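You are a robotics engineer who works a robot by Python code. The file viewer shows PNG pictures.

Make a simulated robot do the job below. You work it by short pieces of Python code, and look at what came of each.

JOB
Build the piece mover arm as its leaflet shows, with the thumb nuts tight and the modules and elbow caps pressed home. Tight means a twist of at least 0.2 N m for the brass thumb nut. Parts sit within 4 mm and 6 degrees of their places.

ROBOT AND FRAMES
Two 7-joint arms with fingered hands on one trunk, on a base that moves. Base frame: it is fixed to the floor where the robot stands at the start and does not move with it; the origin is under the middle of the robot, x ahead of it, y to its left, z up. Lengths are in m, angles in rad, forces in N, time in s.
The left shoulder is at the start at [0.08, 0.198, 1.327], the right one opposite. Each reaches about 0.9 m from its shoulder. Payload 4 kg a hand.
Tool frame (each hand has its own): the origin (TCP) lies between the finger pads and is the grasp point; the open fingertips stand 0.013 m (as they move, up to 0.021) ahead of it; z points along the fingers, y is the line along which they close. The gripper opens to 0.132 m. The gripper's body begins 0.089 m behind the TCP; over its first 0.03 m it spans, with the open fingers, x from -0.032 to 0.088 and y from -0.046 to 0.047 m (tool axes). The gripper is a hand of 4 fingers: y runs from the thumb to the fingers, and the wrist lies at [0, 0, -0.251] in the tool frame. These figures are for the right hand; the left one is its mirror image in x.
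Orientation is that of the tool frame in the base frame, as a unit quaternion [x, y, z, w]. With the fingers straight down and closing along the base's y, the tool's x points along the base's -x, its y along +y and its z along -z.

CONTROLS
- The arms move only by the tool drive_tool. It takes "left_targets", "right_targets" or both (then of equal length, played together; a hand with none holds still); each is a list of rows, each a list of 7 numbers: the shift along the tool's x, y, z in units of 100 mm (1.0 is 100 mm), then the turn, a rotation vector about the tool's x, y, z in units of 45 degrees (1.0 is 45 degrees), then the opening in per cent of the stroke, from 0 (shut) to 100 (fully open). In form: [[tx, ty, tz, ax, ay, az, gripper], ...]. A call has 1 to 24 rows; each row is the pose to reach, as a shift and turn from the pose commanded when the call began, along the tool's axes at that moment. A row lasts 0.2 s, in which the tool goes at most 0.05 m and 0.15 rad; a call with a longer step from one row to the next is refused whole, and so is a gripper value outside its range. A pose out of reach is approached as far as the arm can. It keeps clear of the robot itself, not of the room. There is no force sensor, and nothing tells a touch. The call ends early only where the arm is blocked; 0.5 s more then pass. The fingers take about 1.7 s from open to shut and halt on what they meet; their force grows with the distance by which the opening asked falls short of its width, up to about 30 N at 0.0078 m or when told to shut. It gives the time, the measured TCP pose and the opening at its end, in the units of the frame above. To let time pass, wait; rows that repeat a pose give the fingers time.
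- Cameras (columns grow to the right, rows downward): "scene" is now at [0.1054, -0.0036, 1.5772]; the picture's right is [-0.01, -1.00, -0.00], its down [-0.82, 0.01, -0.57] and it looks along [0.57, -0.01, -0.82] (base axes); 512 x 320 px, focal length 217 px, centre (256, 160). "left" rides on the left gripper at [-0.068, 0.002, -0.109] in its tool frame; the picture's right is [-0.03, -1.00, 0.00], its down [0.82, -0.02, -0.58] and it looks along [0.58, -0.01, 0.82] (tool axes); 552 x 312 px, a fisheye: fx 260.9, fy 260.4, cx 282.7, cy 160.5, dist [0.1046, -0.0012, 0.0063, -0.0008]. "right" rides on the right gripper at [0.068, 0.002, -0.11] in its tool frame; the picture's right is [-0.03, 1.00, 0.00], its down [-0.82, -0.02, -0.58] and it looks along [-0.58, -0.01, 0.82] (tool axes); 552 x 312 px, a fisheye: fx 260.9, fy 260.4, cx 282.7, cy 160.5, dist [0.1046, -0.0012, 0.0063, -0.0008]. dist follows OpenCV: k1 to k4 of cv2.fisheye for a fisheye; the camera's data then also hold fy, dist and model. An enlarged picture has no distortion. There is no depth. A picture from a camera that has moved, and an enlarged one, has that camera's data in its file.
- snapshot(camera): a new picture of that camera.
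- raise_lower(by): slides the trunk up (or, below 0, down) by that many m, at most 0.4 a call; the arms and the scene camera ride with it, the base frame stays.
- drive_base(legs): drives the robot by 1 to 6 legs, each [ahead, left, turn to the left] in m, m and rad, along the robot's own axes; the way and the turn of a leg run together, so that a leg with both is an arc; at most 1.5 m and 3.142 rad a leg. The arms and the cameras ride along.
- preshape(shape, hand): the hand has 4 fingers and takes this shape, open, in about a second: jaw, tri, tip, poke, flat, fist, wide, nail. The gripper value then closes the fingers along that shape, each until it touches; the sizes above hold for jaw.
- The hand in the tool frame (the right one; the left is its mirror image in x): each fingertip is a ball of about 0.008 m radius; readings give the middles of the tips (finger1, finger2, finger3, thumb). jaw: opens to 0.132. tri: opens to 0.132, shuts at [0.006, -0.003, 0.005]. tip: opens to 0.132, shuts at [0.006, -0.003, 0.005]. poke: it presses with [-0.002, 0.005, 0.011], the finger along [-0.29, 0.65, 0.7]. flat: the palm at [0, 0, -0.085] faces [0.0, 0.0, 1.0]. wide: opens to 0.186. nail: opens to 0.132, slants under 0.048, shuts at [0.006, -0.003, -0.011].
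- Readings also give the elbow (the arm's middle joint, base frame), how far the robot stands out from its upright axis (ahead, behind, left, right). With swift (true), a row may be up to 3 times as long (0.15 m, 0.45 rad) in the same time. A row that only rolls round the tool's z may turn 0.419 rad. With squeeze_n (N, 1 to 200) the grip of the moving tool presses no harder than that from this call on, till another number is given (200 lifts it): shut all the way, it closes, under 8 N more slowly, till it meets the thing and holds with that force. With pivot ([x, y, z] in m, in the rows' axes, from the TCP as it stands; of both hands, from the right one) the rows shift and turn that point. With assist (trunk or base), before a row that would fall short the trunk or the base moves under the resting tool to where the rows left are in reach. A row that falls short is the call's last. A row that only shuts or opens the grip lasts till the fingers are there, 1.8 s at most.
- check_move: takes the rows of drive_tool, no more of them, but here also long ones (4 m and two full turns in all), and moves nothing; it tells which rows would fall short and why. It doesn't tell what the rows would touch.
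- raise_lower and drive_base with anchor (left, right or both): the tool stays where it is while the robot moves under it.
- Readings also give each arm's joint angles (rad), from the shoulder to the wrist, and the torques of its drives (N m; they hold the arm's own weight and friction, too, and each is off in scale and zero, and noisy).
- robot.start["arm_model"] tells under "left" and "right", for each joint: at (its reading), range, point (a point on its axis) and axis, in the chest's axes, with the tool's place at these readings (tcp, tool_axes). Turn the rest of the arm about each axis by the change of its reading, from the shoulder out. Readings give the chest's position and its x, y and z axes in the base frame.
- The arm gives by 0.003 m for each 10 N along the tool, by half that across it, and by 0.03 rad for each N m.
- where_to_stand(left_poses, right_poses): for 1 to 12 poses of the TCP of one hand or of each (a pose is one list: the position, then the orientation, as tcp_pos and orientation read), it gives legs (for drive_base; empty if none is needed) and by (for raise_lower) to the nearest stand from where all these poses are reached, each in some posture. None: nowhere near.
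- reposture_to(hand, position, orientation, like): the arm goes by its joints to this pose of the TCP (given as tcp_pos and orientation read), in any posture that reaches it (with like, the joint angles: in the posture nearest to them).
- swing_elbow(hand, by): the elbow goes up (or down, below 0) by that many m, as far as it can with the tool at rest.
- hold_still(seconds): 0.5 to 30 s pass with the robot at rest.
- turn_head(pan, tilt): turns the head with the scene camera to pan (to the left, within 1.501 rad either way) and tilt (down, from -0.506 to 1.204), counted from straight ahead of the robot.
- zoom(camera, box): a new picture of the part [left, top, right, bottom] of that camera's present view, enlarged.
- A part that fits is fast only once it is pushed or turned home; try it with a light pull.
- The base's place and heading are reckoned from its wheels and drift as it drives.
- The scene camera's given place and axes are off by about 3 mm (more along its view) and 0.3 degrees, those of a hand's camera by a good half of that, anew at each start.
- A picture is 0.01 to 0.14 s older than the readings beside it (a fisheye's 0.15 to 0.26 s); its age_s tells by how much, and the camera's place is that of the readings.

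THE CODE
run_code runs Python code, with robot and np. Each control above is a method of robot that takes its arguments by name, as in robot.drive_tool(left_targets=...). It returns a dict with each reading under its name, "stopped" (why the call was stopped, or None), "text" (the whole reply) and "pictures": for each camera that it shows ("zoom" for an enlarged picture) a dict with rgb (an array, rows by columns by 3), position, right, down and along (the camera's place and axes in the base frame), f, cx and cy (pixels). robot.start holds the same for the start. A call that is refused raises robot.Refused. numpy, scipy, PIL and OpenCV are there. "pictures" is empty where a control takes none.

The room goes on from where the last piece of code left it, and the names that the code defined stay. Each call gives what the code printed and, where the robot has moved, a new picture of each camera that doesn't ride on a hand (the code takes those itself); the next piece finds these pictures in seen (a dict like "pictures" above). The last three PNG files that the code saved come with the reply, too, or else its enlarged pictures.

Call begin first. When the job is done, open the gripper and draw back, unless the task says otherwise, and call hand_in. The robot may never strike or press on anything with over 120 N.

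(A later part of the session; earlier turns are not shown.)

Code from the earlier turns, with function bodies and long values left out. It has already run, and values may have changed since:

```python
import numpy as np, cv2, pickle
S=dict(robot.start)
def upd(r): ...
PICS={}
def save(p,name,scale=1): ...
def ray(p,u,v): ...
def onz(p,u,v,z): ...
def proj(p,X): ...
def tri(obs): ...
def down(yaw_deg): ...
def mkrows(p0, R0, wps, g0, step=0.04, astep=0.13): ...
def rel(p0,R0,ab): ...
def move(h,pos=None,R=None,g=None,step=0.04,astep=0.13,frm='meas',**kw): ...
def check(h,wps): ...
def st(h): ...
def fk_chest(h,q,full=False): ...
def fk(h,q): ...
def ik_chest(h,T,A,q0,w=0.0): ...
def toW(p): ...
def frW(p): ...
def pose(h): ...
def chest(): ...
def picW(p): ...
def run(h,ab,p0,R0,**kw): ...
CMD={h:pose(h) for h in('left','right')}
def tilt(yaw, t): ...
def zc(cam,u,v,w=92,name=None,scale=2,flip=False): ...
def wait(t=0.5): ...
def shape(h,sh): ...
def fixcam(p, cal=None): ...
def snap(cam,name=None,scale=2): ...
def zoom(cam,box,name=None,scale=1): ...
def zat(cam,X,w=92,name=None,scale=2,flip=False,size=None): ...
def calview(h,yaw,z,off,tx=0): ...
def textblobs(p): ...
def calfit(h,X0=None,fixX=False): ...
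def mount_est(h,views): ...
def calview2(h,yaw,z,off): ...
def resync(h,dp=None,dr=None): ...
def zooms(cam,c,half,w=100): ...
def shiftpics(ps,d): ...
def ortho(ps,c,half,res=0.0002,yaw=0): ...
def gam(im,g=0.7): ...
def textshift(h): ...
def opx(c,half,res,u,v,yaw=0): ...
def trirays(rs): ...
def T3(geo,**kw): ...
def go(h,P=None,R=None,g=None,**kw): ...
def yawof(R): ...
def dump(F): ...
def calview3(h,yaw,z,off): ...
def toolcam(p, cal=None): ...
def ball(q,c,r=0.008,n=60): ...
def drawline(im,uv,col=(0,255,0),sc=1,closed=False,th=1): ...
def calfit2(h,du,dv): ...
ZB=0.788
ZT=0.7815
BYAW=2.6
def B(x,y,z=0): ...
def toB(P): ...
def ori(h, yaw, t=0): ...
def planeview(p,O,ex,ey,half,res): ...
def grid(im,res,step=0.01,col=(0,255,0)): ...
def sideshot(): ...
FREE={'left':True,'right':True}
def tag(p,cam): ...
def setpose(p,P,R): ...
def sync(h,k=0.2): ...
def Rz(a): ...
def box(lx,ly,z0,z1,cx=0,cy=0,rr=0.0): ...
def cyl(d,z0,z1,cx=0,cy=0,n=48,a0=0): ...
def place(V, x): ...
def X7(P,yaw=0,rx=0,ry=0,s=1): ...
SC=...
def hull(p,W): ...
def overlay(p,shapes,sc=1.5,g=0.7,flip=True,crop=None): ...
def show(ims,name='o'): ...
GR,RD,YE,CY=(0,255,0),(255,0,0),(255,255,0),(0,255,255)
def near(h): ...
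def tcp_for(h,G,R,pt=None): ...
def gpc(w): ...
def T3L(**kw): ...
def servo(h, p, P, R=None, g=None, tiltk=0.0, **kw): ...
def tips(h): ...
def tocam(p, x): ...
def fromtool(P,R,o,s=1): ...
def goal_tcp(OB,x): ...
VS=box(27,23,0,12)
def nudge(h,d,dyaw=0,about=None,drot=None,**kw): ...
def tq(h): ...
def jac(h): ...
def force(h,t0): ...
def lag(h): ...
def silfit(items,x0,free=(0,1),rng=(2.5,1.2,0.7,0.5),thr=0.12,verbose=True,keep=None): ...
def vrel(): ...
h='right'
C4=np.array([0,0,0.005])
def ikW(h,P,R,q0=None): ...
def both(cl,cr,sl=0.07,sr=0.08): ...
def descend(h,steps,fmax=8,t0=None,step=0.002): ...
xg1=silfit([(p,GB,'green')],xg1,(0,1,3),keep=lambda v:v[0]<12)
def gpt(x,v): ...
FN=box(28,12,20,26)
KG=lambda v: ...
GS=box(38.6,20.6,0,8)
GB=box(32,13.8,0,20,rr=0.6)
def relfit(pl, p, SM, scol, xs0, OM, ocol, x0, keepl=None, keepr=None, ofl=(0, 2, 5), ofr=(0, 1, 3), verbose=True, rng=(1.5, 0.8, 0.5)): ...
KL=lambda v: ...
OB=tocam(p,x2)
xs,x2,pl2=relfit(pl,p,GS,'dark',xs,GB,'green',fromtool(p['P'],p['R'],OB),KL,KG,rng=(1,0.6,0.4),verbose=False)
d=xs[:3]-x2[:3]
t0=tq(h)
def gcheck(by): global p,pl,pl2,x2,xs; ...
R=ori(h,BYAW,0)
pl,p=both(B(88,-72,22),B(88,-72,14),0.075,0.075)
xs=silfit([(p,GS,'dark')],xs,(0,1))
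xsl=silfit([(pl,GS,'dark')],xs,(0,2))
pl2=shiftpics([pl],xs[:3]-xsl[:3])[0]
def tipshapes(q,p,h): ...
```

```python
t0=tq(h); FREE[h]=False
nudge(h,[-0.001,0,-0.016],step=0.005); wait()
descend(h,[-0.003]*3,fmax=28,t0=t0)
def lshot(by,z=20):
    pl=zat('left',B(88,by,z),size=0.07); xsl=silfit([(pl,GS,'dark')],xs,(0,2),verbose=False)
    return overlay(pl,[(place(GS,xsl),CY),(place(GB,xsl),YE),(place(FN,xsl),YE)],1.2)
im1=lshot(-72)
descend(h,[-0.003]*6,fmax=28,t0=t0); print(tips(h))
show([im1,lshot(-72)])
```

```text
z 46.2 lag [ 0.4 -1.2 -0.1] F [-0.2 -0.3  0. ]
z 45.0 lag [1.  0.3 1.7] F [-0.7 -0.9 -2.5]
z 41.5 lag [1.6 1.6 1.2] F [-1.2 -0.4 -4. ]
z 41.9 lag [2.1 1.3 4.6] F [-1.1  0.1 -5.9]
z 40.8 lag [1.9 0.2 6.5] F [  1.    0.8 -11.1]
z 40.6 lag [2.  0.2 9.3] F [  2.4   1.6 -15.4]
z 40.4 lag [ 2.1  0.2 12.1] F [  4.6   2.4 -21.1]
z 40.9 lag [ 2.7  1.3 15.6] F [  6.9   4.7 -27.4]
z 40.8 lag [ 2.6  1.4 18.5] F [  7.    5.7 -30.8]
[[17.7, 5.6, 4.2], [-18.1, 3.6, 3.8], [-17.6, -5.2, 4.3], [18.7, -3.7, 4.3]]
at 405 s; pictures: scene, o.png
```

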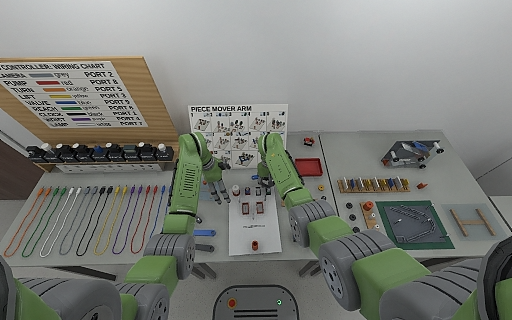

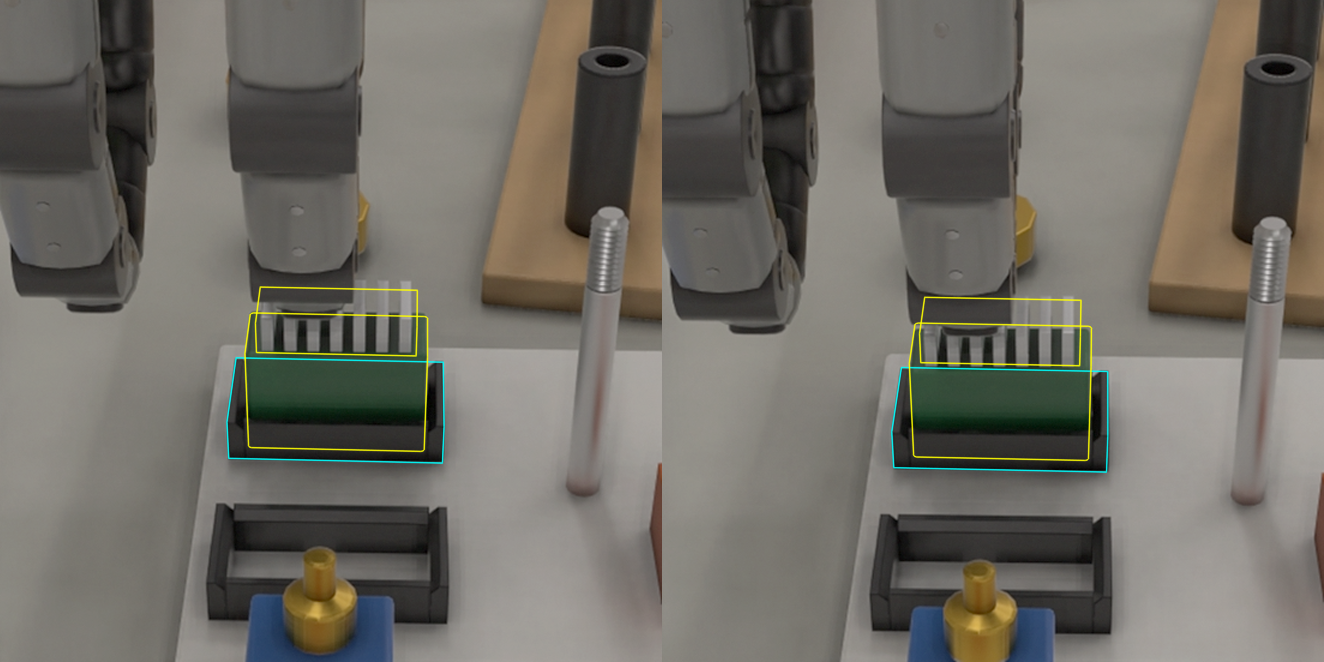

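```python
nudge(h,[0,0,0.04],step=0.008); wait(); FREE[h]=True; sync(h,0.3)
im1=lshot(-72)
go(h,[0.60,-0.07,0.905],step=0.03)
R=ori(h,xg1[3],0)
go(h,[xg1[0],xg1[1],0.905],R,g=gpc(0.024),step=0.03); sync(h,0.3)
go(h,tcp_for(h,gpt(xg1,[0,0,16.5+28]),R,C4),R,step=0.02); wait(0.6); sync(h,0.3); st(h)
p=zat(h,xg1[:3]+[0,0,0.012],size=0.07)
xg1=silfit([(p,GB,'green')],xg1,(0,1,3),keep=KG)
show([im1,overlay(p,[(place(GB,xg1),GR),(place(FN,xg1),YE)],1.2)])
```

```text
right t=411.8 [ 0.4672 -0.172   0.8295] z [-0.0021 -0.0019 -1.    ] yaw 4.8 w 0.0244 q [-0.07  -0.182  0.26   1.639  2.409  2.128  0.822]
fit [ 467.9 -171.8  780.5] ang [5. 0. 0.] s 1.000 d [0.6 0.8 0. ] n 106/106 med 0.10
at 412 s; pictures: scene, o.png
```

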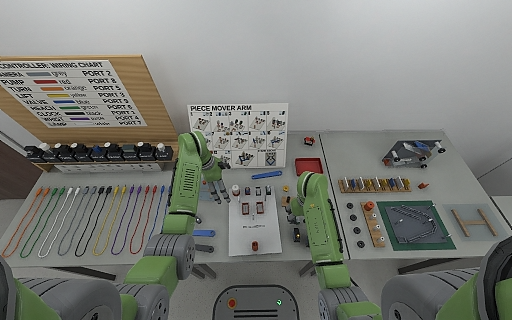

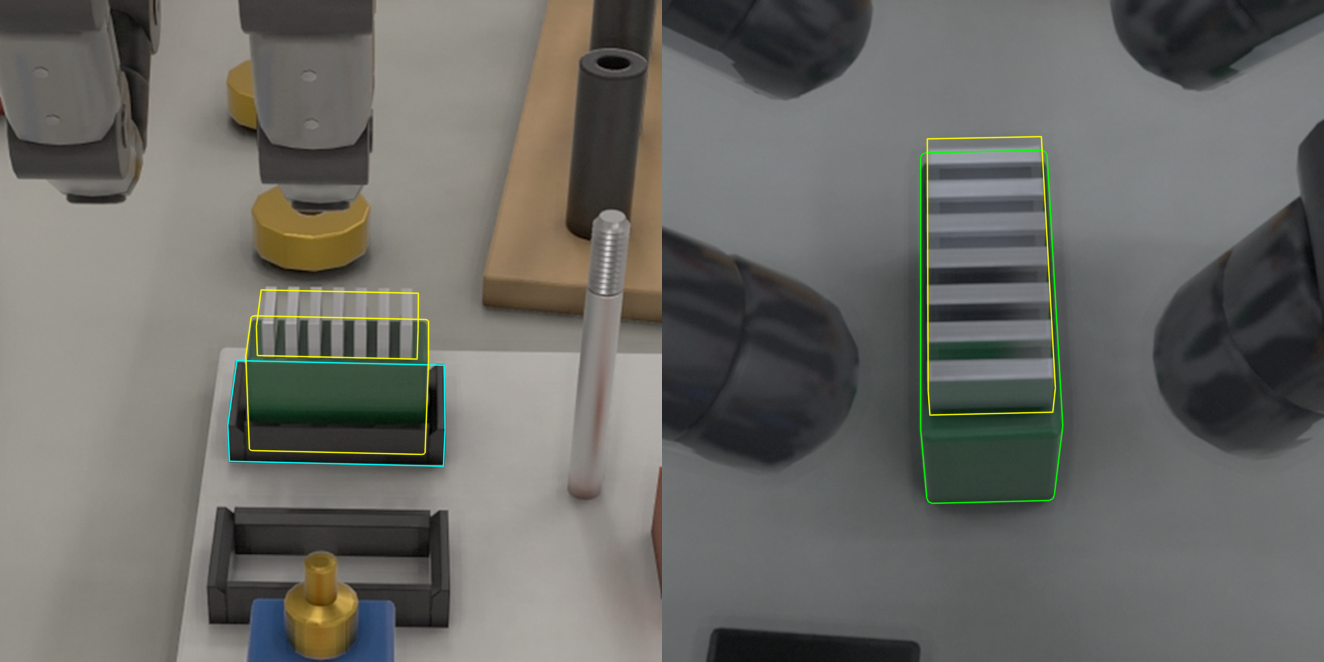

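```python
R=ori(h,xg1[3],0); G=gpt(xg1,[0,0,17])
servo(h,p,tcp_for(h,G,R,C4),R,g=gpc(0.019),step=0.008); wait(0.6)
p=zat(h,xg1[:3]+[0,0,0.012],size=0.07); xg1=silfit([(p,GB,'green')],xg1,(0,1,3),keep=KG); e=tcp_for(h,gpt(xg1,[0,0,17]),R,C4)-p['P']; print('err',e*1000)
if np.abs(e).max()>0.0006: nudge(h,e); wait()
go(h,g=0,squeeze_n=20); wait(); print(tips(h))
p=zat(h,xg1[:3]+[0,0,0.012],size=0.07); x1=silfit([(p,GB,'green')],xg1,(0,1,3),keep=KG); OB=tocam(p,x1); print(OB[0]*1000)
im1=overlay(p,[(place(GB,x1),GR),(place(FN,x1),YE)],1.2)
nudge(h,[0,0,0.03],step=0.008); wait(0.6)
x0=fromtool(*CMD[h],OB); p=zat(h,x0[:3]+[0,0,0.012],size=0.07); x2=fromtool(p['P'],p['R'],OB)
show([im1,overlay(p,[(place(GB,x2),GR),(place(FN,x2),YE)],1.2)])
```

```text
fit [ 468.1 -173.1  780.5] ang [6.1 0.  0. ] s 1.000 d [ 0.2 -1.3  0. ] n 75/104 med 0.05
err [-0.1712 -1.5087  0.2053]
[[18.0, 13.2, 3.9], [-18.4, 9.9, 4.9], [-18.1, -12.1, 4.2], [19.0, -11.1, 5.3]]
fit [ 467.9 -173.9  780.5] ang [0.9 0.  0. ] s 1.000 d [-0.2 -0.8  0. ] n 67/104 med 0.06
[ 0.3005 -0.1051 22.2396]
at 418 s; pictures: scene, o.png
```

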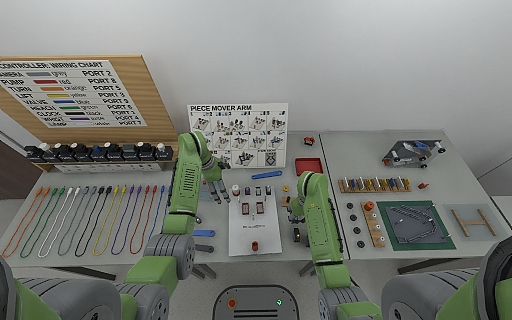

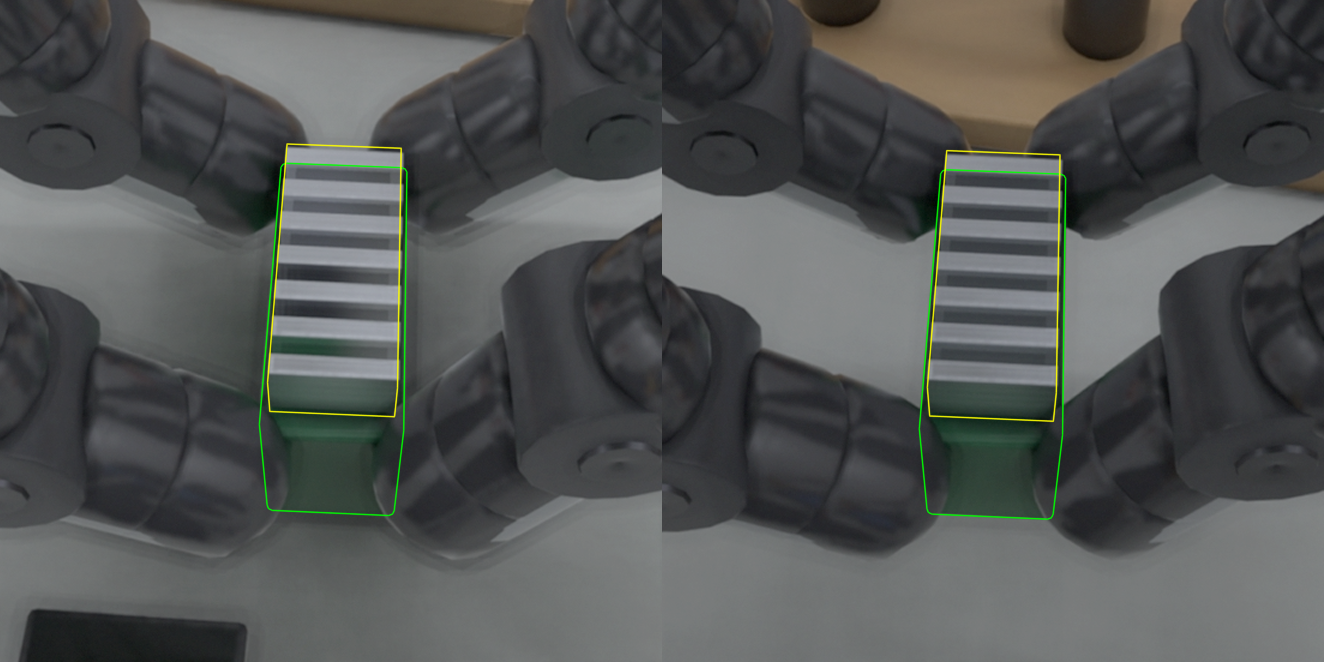

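```python
nudge(h,[0,0,0.065],step=0.02)
P,R=goal_tcp(OB,X7(B(88,-28,28),BYAW))
go(h,[P[0],P[1],0.905],R,step=0.03); wait(); sync(h,0.4)
go(h,P,R,step=0.015); wait(0.6); sync(h,0.3); st(h)
pl,p=both(B(88,-28,20),B(88,-28,18),0.075,0.075)
xs,x2,pl2=relfit(pl,p,GS,'dark',X7(B(88,-28),BYAW),GB,'green',fromtool(p['P'],p['R'],OB),KL,KG)
show([overlay(pl2,[(place(GS,xs),CY),(place(GB,x2),GR),(place(FN,x2),YE)],1.3),overlay(p,[(place(GS,xs),CY),(place(GB,x2),GR),(place(FN,x2),YE)],1.3)])
```

```text
right t=424.0 [ 0.5992 -0.0174  0.839 ] z [ 0.  0. -1.] yaw 6.8 w 0.0087 q [-0.37   0.433  0.08   1.073  2.515  1.934  1.194]
fit [601.  -17.4 788. ] ang [2.8 0.  0. ] s 1.000 d [ 1.6 -0.1  0. ] n 71/154 med 0.06
fit [599.9 -17.4 787.7] ang [2.8 0.  0. ] s 1.000 d [-1.2  0.  -0.3] n 82/145 med 0.05
fit [598.5 -19.7 818. ] ang [-6.9  1.1 -0.8] s 1.000 d [-0.6 -2.1  1.2] n 81/192 med 0.03
part-target [-2.5 -2.4 30.  -9.7  1.1 -0.8]
at 424 s; pictures: scene, o.png
```

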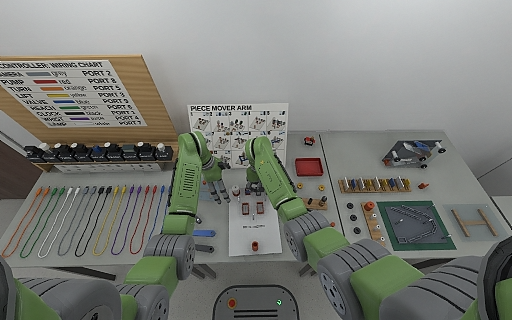

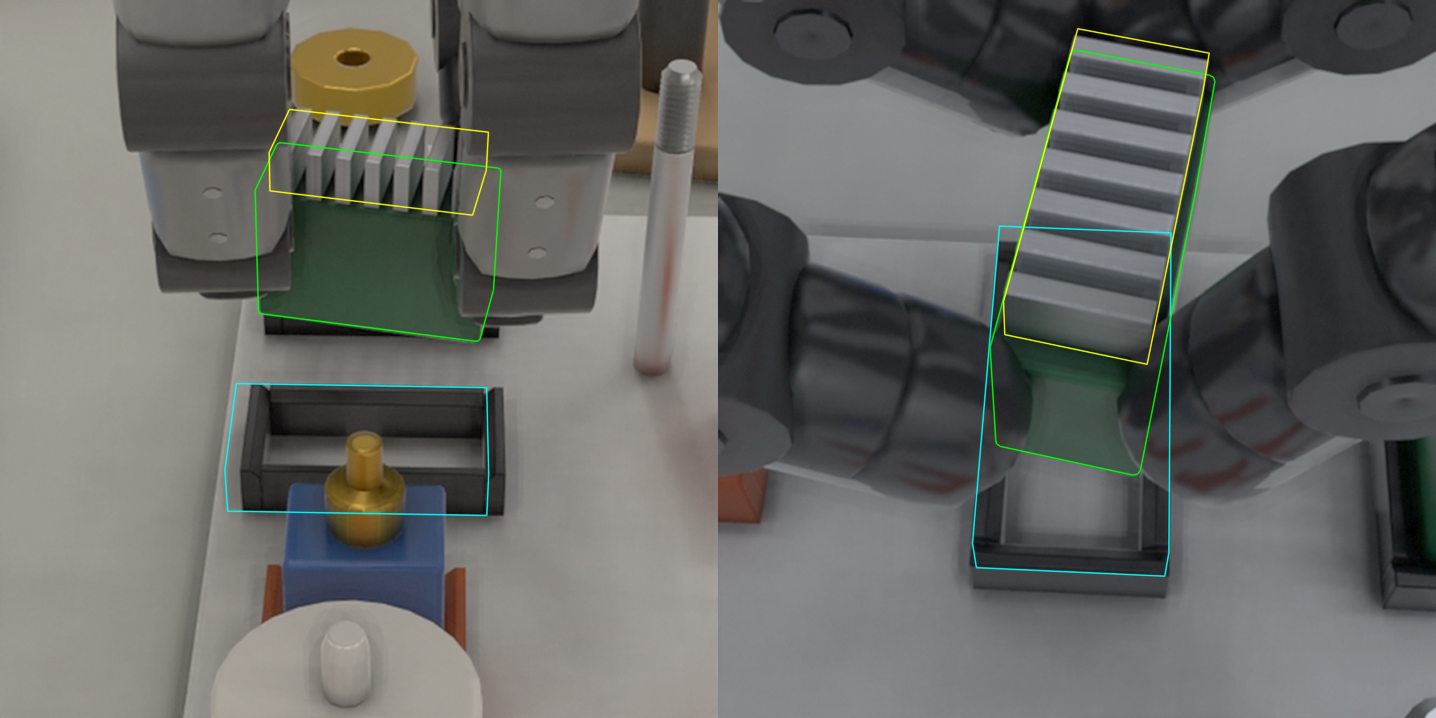

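```python
print(tips(h)); o1=tocam(p,x2)
wait(0.5)
pl,p=both(B(88,-28,20),B(88,-28,18),0.075,0.075)
SC['dark2']=lambda I:-np.log(np.clip(I.sum(-1),150,None)+20)
xs,x2,pl2=relfit(pl,p,GS,'dark2',X7(B(88,-28)+[-0.0005,0,0],BYAW),GB,'green',fromtool(p['P'],p['R'],o1),KL,KG)
o2=tocam(p,x2); print(o1[0]*1000,o2[0]*1000,np.degrees((o1[1].inv()*o2[1]).as_rotvec()),tips(h))
show([overlay(pl2,[(place(GS,xs),CY),(place(GB,x2),GR),(place(FN,x2),YE)],1.3),overlay(p,[(place(GS,xs),CY),(place(GB,x2),GR),(place(FN,x2),YE)],1.3)])
```

```text
[[18.0, 13.2, 3.9], [-17.8, 5.3, 3.1], [-17.5, -7.7, 3.5], [19.3, -10.7, 3.7]]
fit [597.6 -17.6 788. ] ang [3.2 0.  0. ] s 1.000 d [-1.3 -0.3  0. ] n 55/153 med 0.06
fit [597.2 -17.6 787.8] ang [3.2 0.  0. ] s 1.000 d [-0.4  0.  -0.2] n 76/145 med 0.06
fit [598.5 -19.4 818.2] ang [-6.6  2.6 -1.2] s 1.000 d [0.  0.4 0.1] n 67/179 med 0.04
part-target [ 0.9 -1.8 30.2 -9.9  2.6 -1.2]
[ 1.1784 -2.0794 21.0693] [ 1.1019 -1.7071 20.9359] [ 1.4585 -0.1675  0.2356] [[18.0, 13.2, 3.9], [-17.8, 5.3, 3.1], [-17.5, -7.7, 3.5], [19.3, -10.7, 3.7]]
at 425 s; pictures: scene, o.png
```

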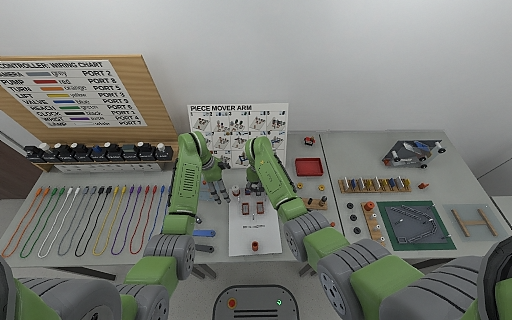

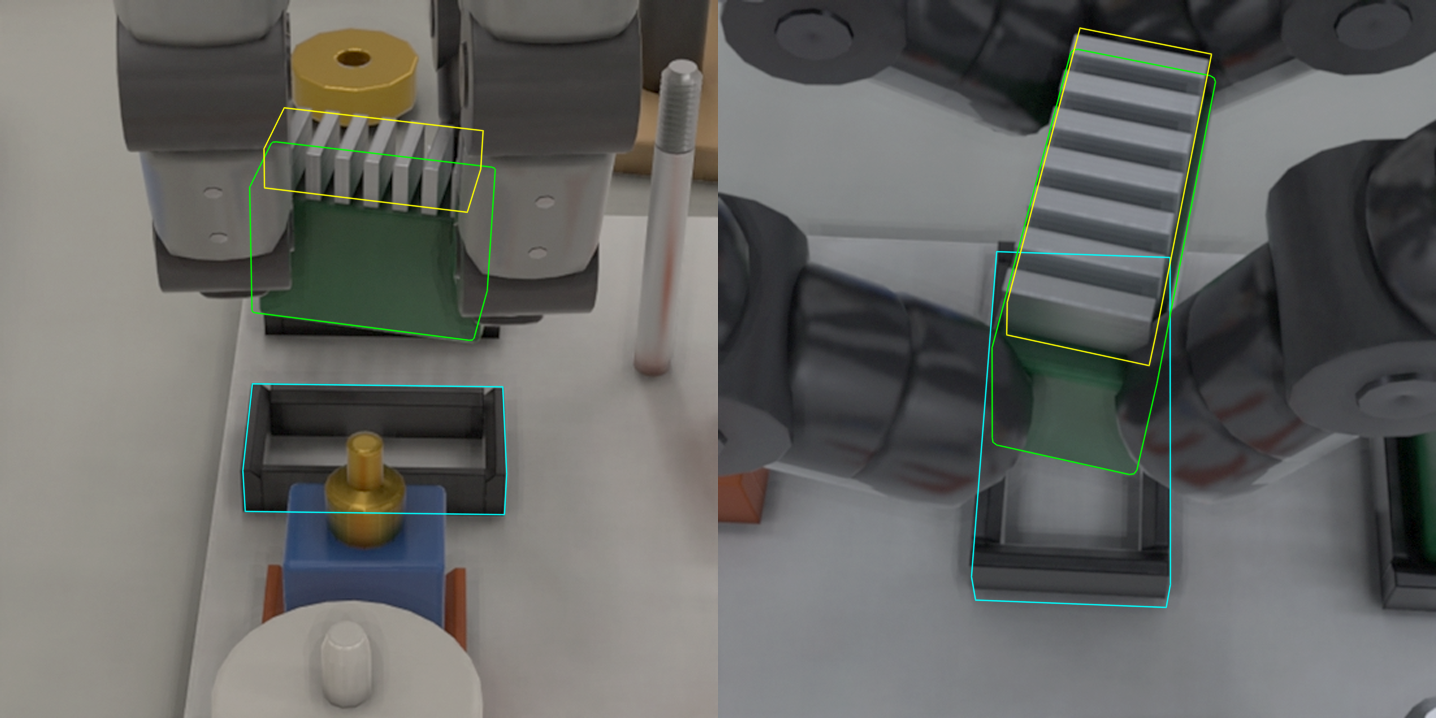

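```python
OB=o1; x2=fromtool(p['P'],p['R'],OB); xs[0]=0.5987; xs[3]=BYAW
nudge(h,xs[:3]+[0,0,0.0115]-x2[:3],xs[3]-x2[3],about=x2[:3],drot=(-0.7,0.5),step=0.006); wait(0.5)
pl,p=both(B(88,-28,14),B(88,-28,14),0.07,0.07)
xs=silfit([(p,GS,'dark2')],xs,(0,1),rng=(1.2,0.6,0.4)); xsl=silfit([(pl,GS,'dark2')],xs+[-0.0015,0,0,0,0,0,0],(0,2)); pl2=shiftpics([pl],xs[:3]-xsl[:3])[0]
x2=fromtool(p['P'],p['R'],OB); print((x2-xs)*[1000,1000,1000,1,1,1,1],tips(h))
show([overlay(pl2,[(place(GS,xs),CY),(place(GB,x2),GR),(place(FN,x2),YE)],1.3),overlay(p,[(place(GS,xs),CY),(place(GB,x2),GR),(place(FN,x2),YE)],1.3)])
```

```text
fit [597.3 -18.  788. ] ang [2.6 0.  0. ] s 1.000 d [-1.4 -0.4  0. ] n 47/153 med 0.11
fit [597.3 -18.  789.2] ang [2.6 0.  0. ] s 1.000 d [1.5 0.  1.2] n 24/144 med 0.13
[ 1.8788  0.6704 11.2794 -0.219   0.6684 -0.2459  0.    ] [[18.0, 13.2, 3.9], [-17.8, 5.3, 3.1], [-17.5, -7.7, 3.5], [18.4, -9.1, 4.3]]
at 426 s; pictures: scene, o.png
```

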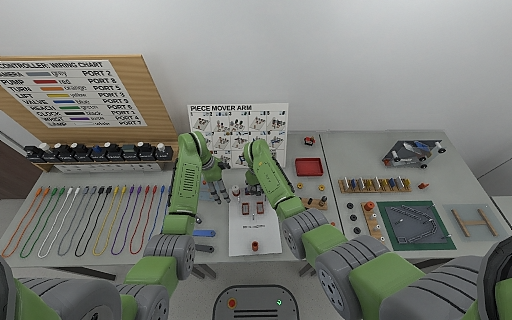

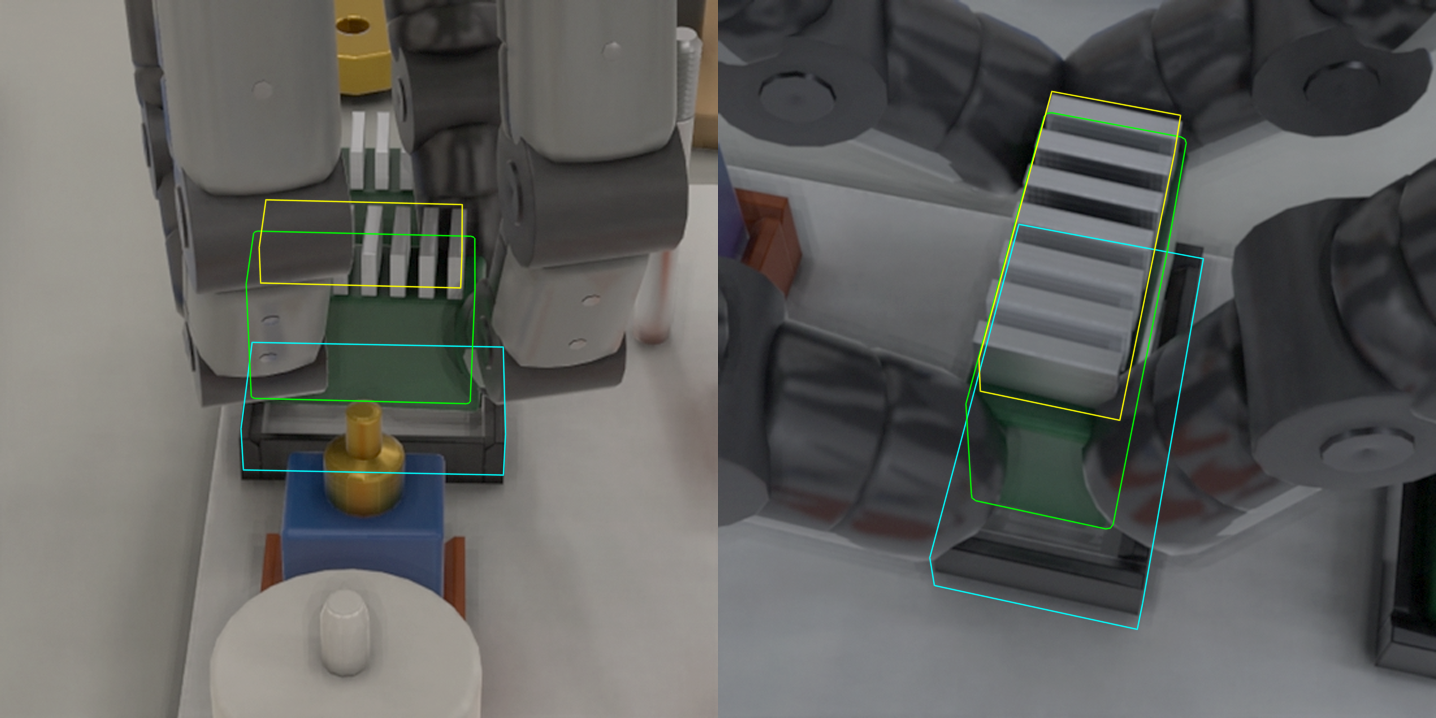

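```python
t0=tq(h); FREE[h]=False
nudge(h,[-0.0003,-0.0004,-0.003],step=0.002); wait()
descend(h,[-0.003,-0.002,-0.002,-0.002],fmax=4.5,t0=t0)
def lshot(by,z=20,xs0=None):
    pl=zat('left',B(88,by,z),size=0.075); xv_=silfit([(pl,VS,'orange')],X7(B(88,18)+[-0.0015,0,0],BYAW),(0,2),verbose=False)
    xsl=X7(xv_[:3]+B(88,by)-B(88,18),BYAW)
    return overlay(pl,[(place(VS,xv_),CY),(place(GS,xsl),CY),(place(GB,xsl),YE),(place(FN,xsl),YE)],1.2)
p=zat(h,B(88,-28,14),size=0.08); print(tips(h))
show([lshot(-28),overlay(p,[],1.2)])
```

```text
z 28.2 lag [0.8 0.5 2.3] F [ 0.3 -3.2 -2.4]
z 27.8 lag [0.9 0.6 3.9] F [ 1.5 -1.2 -6.4]
[[18.4, 12.8, 3.3], [-17.9, 5.2, 4.3], [-17.5, -7.7, 3.5], [18.4, -9.1, 4.3]]
at 430 s; pictures: scene, o.png
```

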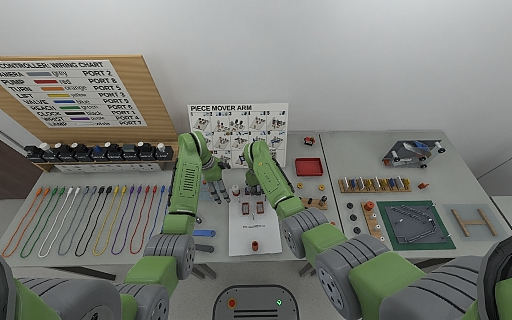

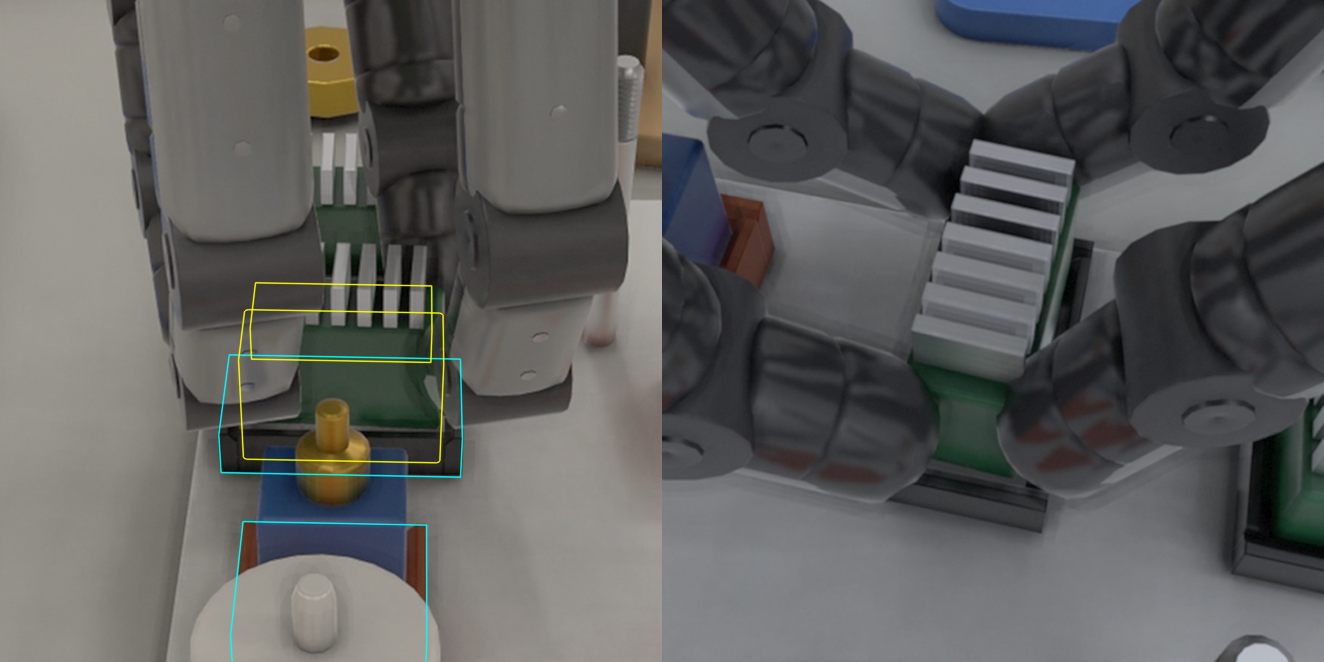

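```python
nudge(h,[0,0.001,0.001],0.8,about=B(88,-28,7),drot=(2.5,0)); wait()
print(force(h,t0),pose(h)[0][2]-ZB)
descend(h,[-0.002,-0.002],fmax=9,t0=t0)
p=zat(h,B(88,-28,14),size=0.08); print(tips(h))
show([lshot(-28),overlay(p,[],1.2)])
```

```text
[ 1.5489  0.1548 -5.4892] 0.027899999999999925
z 27.5 lag [ 0.9 -0.4  4.5] F [ 2.5  0.3 -7.4]
z 27.6 lag [0.4 0.2 6.6] F [  2.9   1.8 -10.9]
[[18.0, 12.4, 2.8], [-18.8, 5.3, 3.4], [-17.9, -6.4, 2.9], [18.2, -8.8, 2.8]]
at 434 s; pictures: scene, o.png
```

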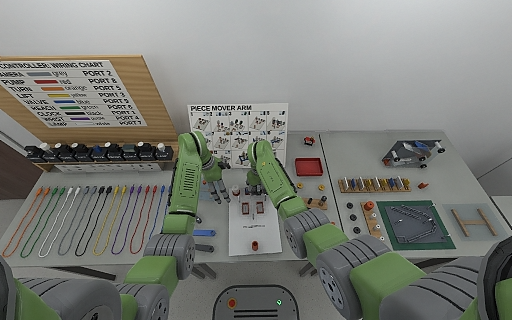

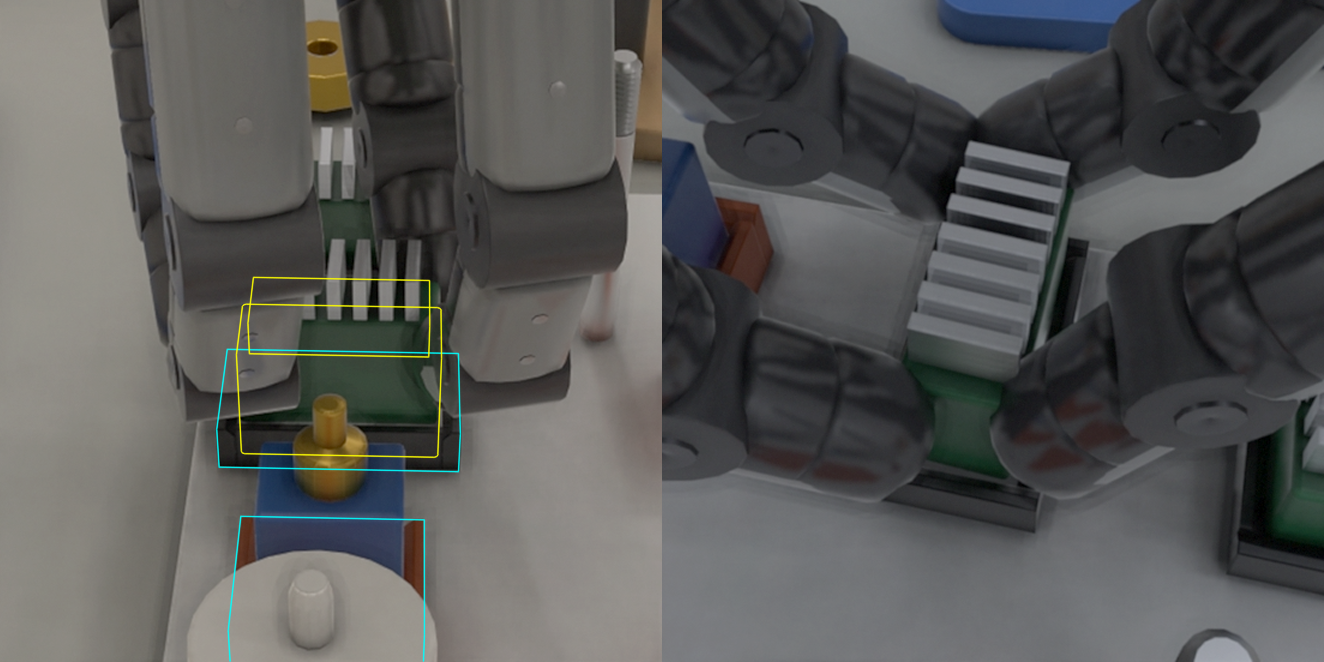

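```python
nudge(h,[0,0,0.0055],step=0.002); wait(); print(force(h,t0),lag(h))
go(h,g=gpc(0.019)); wait(); print(tips(h))
nudge(h,[0,0,0.03],step=0.006); wait(); FREE[h]=True
go(h,tcp_for(h,B(80,-28,62),ori(h,BYAW)),ori(h,BYAW),g=gpc(0.05),step=0.01); wait(0.6); sync(h,0.3)
p=zat(h,B(88,-28,14),size=0.07)
xs=silfit([(p,GS,'dark2')],X7(B(88,-28),BYAW),(0,1),keep=lambda v:v[2]>4)
show([lshot(-28),overlay(p,[(place(GS,xs),CY)],1.4)])
```

```text
[ 0.6821  1.6962 -2.3752] [ 0.7332  0.2276 -0.3891]
[[18.4, 14.5, 4.4], [-17.7, 10.5, 4.0], [-17.7, -13.3, 3.4], [18.2, -14.0, 4.1]]
fit [598.5 -17.2 788. ] ang [2.6 0.  0. ] s 1.000 d [-0.9  0.1  0. ] n 69/130 med 0.01
at 441 s; pictures: scene, o.png
```

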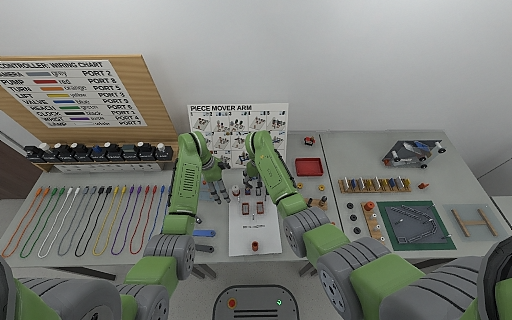

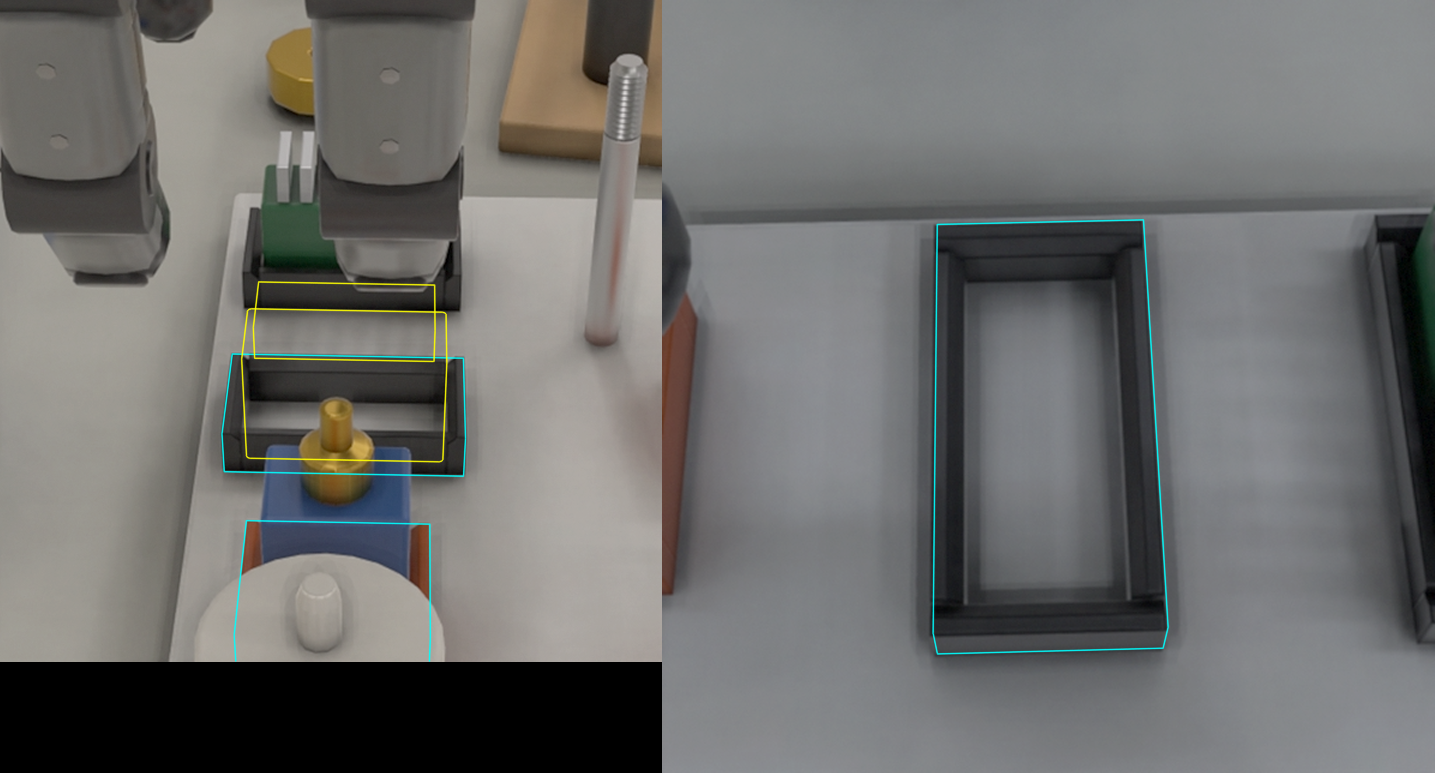

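```python
p=snap('right','r',2); pl=snap('left','l',2)
```

```text
at 441 s; pictures: r.png, l.png
```

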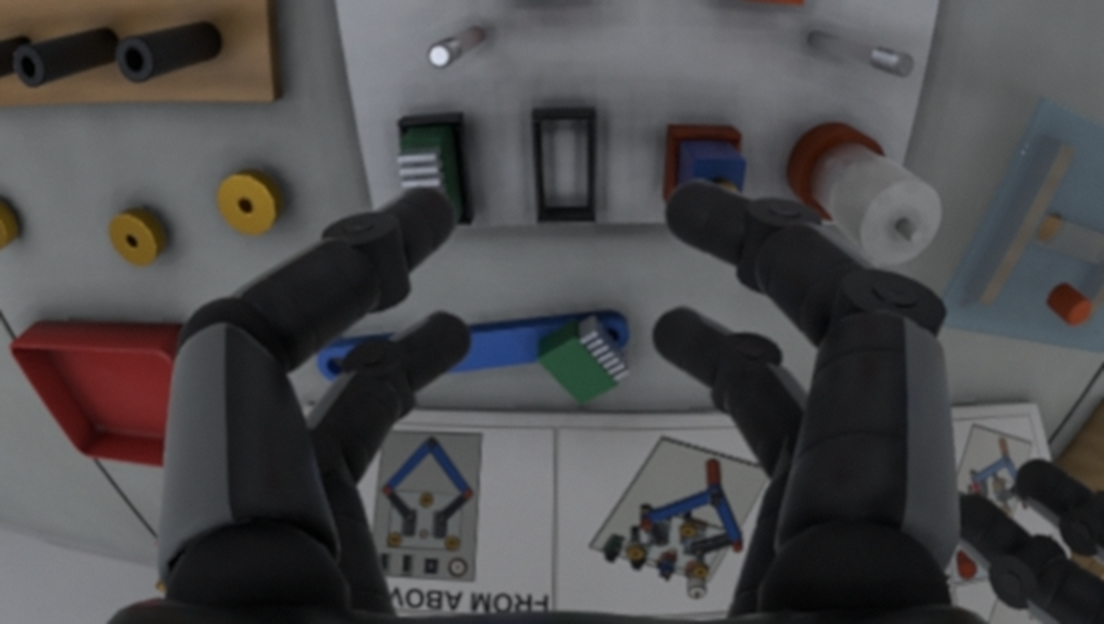

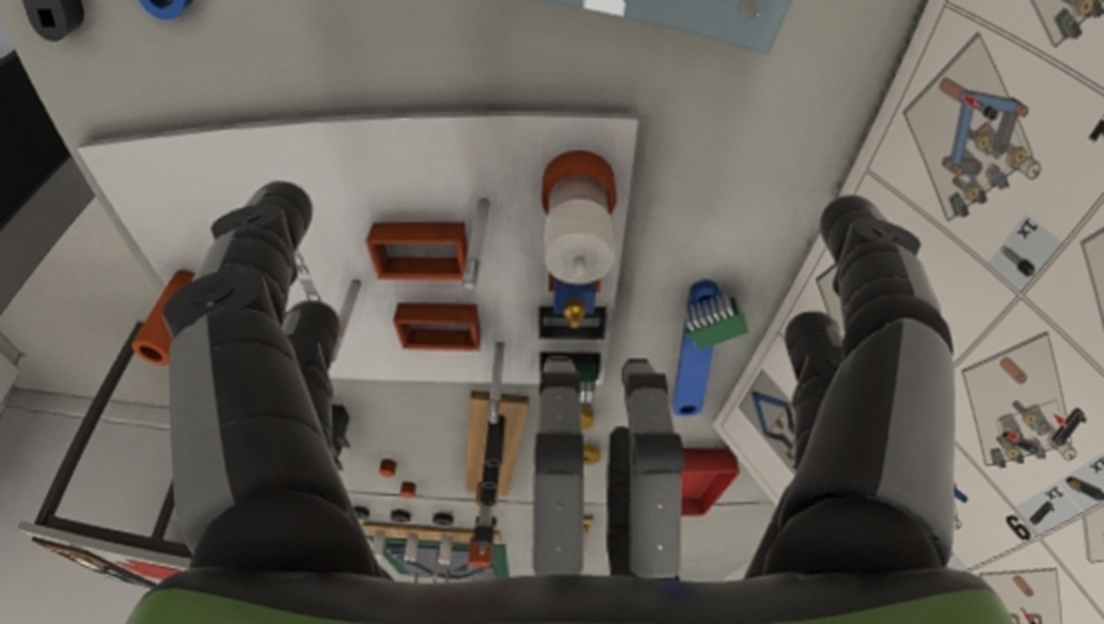

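```python
X,e=tri([(p,582/2,358/2),(pl,715/2,325/2)]); print(X,e)
pr=zat('right',X,size=0.08); pl=zat('left',X,size=0.08)
show([overlay(pl,[],1.3),overlay(pr,[],1.3)])
for uv in [(420,412),(700,412)]: print(onz(p,uv[0]/2,uv[1]/2,ZT))
```

```text
[ 0.68   -0.0085  0.7951] [0.6, 0.6]
[ 0.7277 -0.0875  0.7815]
[0.7244 0.0531 0.7815]
at 441 s; pictures: o.png
```

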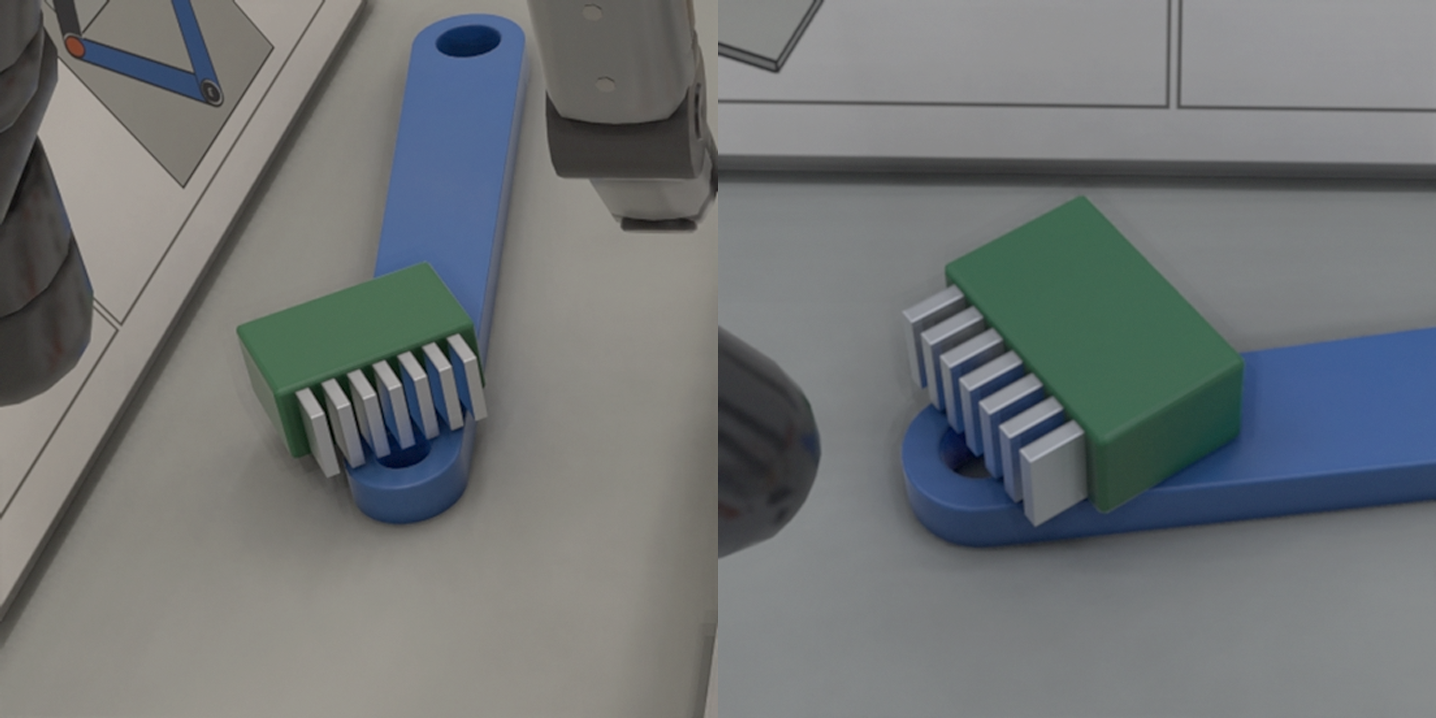

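```python
def dpx(p,x,y,sc): 
    n=round(p['rgb'].shape[0]*sc); return p,(n-x)/sc,(n-y)/sc
pl2=shiftpics([pl],np.array([0.0012,0,0.0007]))[0]
C_={}
for k,(a,b) in dict(A=((237,328),(363,196)),B=((428,262),(525,362)),C=((474,322),(386,443)),D=((273,394),(228,268))).items():
    C_[k],e=tri([dpx(pl2,*a,1.3),dpx(pr,*b,1.3)]); print(k,(C_[k]*1000).round(1),e)
Lx=(C_['A']+C_['D']-C_['B']-C_['C']); Lx/=np.linalg.norm(Lx); Uu=(C_['C']+C_['D']-C_['A']-C_['B']); Uu-=Lx*(Uu@Lx); Uu/=np.linalg.norm(Uu); Nn=np.cross(Lx,Uu)
MC=np.mean(list(C_.values()),0)-0.007*Nn; print(Lx,Uu,Nn,MC)
print(onz(pr,*dpx(pr,360,178,1.3)[1:],ZT))
yawp=np.degrees(np.arctan2(-Uu[1],-Uu[0])); print(yawp)
def far(h): return np.array([-0.018 if h=='right' else 0.018,0,0.005])
c0=S['chest position']
for dz in(0,-0.08,-0.12):
    S['chest position']=list(np.array(c0)+[0,0,dz]); q=None
    print('chest',S['chest position'][2])
    for nm,P,R in [('pick',None,ori('left',yawp)),('up',[0.66,0,0.90],ori('left',yawp)),('mid',[0.48,0.1,0.92],ori('left',-120)),('mid',[0.44,0.08,0.92],ori('left',-180)),('t30',[0.44,0.08,0.92],ori('left',-180,-30)),('t55',[0.44,0.08,0.92],ori('left',-180,-55)),('t75',[0.44,0.08,0.92],ori('left',-180,-75)),('t75',[0.44,0.08,0.82],ori('left',-180,-75))]:
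        P=tcp_for('left',MC,R,far('left')) if P is None else P
        q,e=ikW('left',P,R,q); print(nm,q.round(2),round(e,4))
S['chest position']=c0
```

```text
A [701.3  -7.9 800.9] [0.4, 0.4]
B [676.1 -26.7 801.2] [0.32, 0.32]
C [664.7 -11.8 801.2] [0.37, 0.37]
D [690.3   7.1 800.6] [0.73, 0.73]
[ 0.8031  0.5957 -0.015 ] [-0.5958  0.8031 -0.0075] [0.0075 0.015  0.9999] [ 0.6831 -0.0099  0.794 ]
[ 0.723  -0.0061  0.7815]
-53.427610180317984
chest 1.4036
pick [-0.35  1.   -0.21  0.33  2.79  1.26  0.64] 0.0696
up [-0.37  0.62  0.29  0.65  2.53  1.89  0.4 ] 0.0
mid [-0.29 -0.47  1.06  1.21  2.31  2.27 -1.06] 0.0
mid [-0.39 -0.67  1.23  1.2   2.36  2.2  -1.96] 0.0
t30 [-0.61 -0.94  0.95  1.67  2.4   1.5  -1.37] 0.0
t55 [-0.92 -0.95  0.67  1.73  1.93  1.15 -0.63] 0.0
t75 [-1.14 -0.81  0.48  1.58  1.34  1.28 -0.12] 0.0
t75 [-1.14 -0.55  0.28  1.23  1.2   1.26  0.2 ] 0.0
chest 1.3235999999999999
pick [-0.35  0.78  0.04  0.65  2.59  1.77  0.44] 0.0
up [-0.37  0.57  0.43  0.8   2.33  2.24  0.2 ] 0.0
mid [-0.29 -0.58  1.41  1.11  2.14  2.51 -1.23] 0.0
mid [-0.39 -0.83  1.6   1.09  2.24  2.39 -2.09] 0.0
t30 [-0.61 -1.09  1.22  1.73  2.32  1.72 -1.51] 0.0
t55 [-0.92 -1.13  0.9   1.86  1.96  1.29 -0.83] 0.0
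t75 [-1.14 -1.02  0.69  1.75  1.42  1.32 -0.33] 0.0
t75 [-1.14 -0.81  0.52  1.46  1.31  1.27 -0.04] 0.0
chest 1.2835999999999999
pick [-0.36  0.71  0.14  0.76  2.49  1.98  0.34] 0.0
up [-0.37  0.56  0.52  0.8   2.23  2.4   0.1 ] 0.0
mid [-0.29 -0.64  1.62  1.    2.08  2.6  -1.29] 0.0
mid [-0.39 -0.81  1.66  1.13  2.07  2.61 -2.26] 0.0
t30 [-0.61 -1.02  1.2   1.85  2.22  1.93 -1.65] 0.0
t55 [-0.92 -1.09  0.85  2.02  1.96  1.42 -0.99] 0.0
t75 [-1.14 -1.02  0.64  1.93  1.47  1.36 -0.49] 0.0
t75 [-1.14 -0.84  0.48  1.66  1.37  1.29 -0.19] 0.0
at 441 s; pictures: none, as the robot has not moved
```

```python
r1=PICS['r1']; r_=PICS['r']
for nm,a,b in [('aboveBL',(414,214),(482,433)),('aboveTL',(417,313),(473,582)),('aboveBR',(347,218),(387,430)),('tube top',(574,228),(712,463))]:
    print(nm,tri([(r1,a[0]/2,a[1]/2),(r_,b[0]/2,b[1]/2)]))
print(tri([dpx(pl2,120,326,1.3),dpx(pr,457,106,1.3)]))
s=snap('scene'); print(tri([(s,190.5,103),(PICS['s0'] if False else picW(PICS['s0']),337/2,126/2)]))
```

```text
aboveBL (array([ 0.7146, -0.0513,  0.807 ]), [0.75, 0.75])
aboveTL (array([ 0.753 , -0.0529,  0.8602]), [1.5, 1.5])
aboveBR (array([ 0.6991, -0.089 ,  0.8203]), [0.51, 0.51])
tube top (array([0.729 , 0.054 , 0.8118]), [0.89, 0.89])
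(array([ 0.7271, -0.0188,  0.7911]), [0.33, 0.33])
(array([0.9185, 0.2814, 1.0221]), [5.81, 5.81])
at 441 s; pictures: none, as the robot has not moved
```

```python
go('right',[0.60,-0.02,0.91],step=0.02); go('right',[0.50,-0.27,0.97],ori('right',0),step=0.03)
go('left',[0.58,0.10,0.975],ori('left',-70),g=gpc(0.045),step=0.03)
def trunk(by):
    z0=S['chest position'][2]; upd(robot.raise_lower(by=by)); wait(0.6)
    for k in CMD:
        CMD[k]=(CMD[k][0]+[0,0,by],CMD[k][1]); print(k,lag(k)); sync(k,0.5)
    print('chest',S['chest position'])
trunk(-0.08)
h='left'; R=ori(h,yawp); G=MC+0.002*Uu+0.002*Nn+[-0.0012,0,-0.0007]
go(h,tcp_for(h,G+[0,0,0.09],R,far(h)),R,step=0.03); sync(h,0.3)
go(h,tcp_for(h,G+[0,0,0.04],R,far(h)),R,step=0.02); wait(0.6); sync(h,0.3); st(h)
GBL=box(32,20,-7,7,rr=0.6); xm=X7(MC+[-0.0012,0,-0.0007],np.degrees(np.arctan2(Lx[1],Lx[0])))
p=zat(h,MC,size=0.09); xm=silfit([(p,GBL,'green')],xm,(0,1,3),keep=lambda v:v[1]<8)
show(overlay(p,[(place(GBL,xm),GR)],1.4))
```

```text
left [ 0.7247 -1.7614  0.5   ]
right [ 1.636   1.0914 -0.5   ]
chest [0.2479, -0.065, 1.3309]
left t=452.0 [0.6723 0.0074 0.8402] z [ 0.0034 -0.0021 -1.    ] yaw 126.7 w 0.0431 q [-0.349  0.726  0.051  0.857  2.482  1.995  0.332]
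fit [682.5  -9.6 793.3] ang [37.3  0.   0. ] s 1.000 d [0.6 0.4 0. ] n 81/81 med 0.09
at 452 s; pictures: scene, o.png
```

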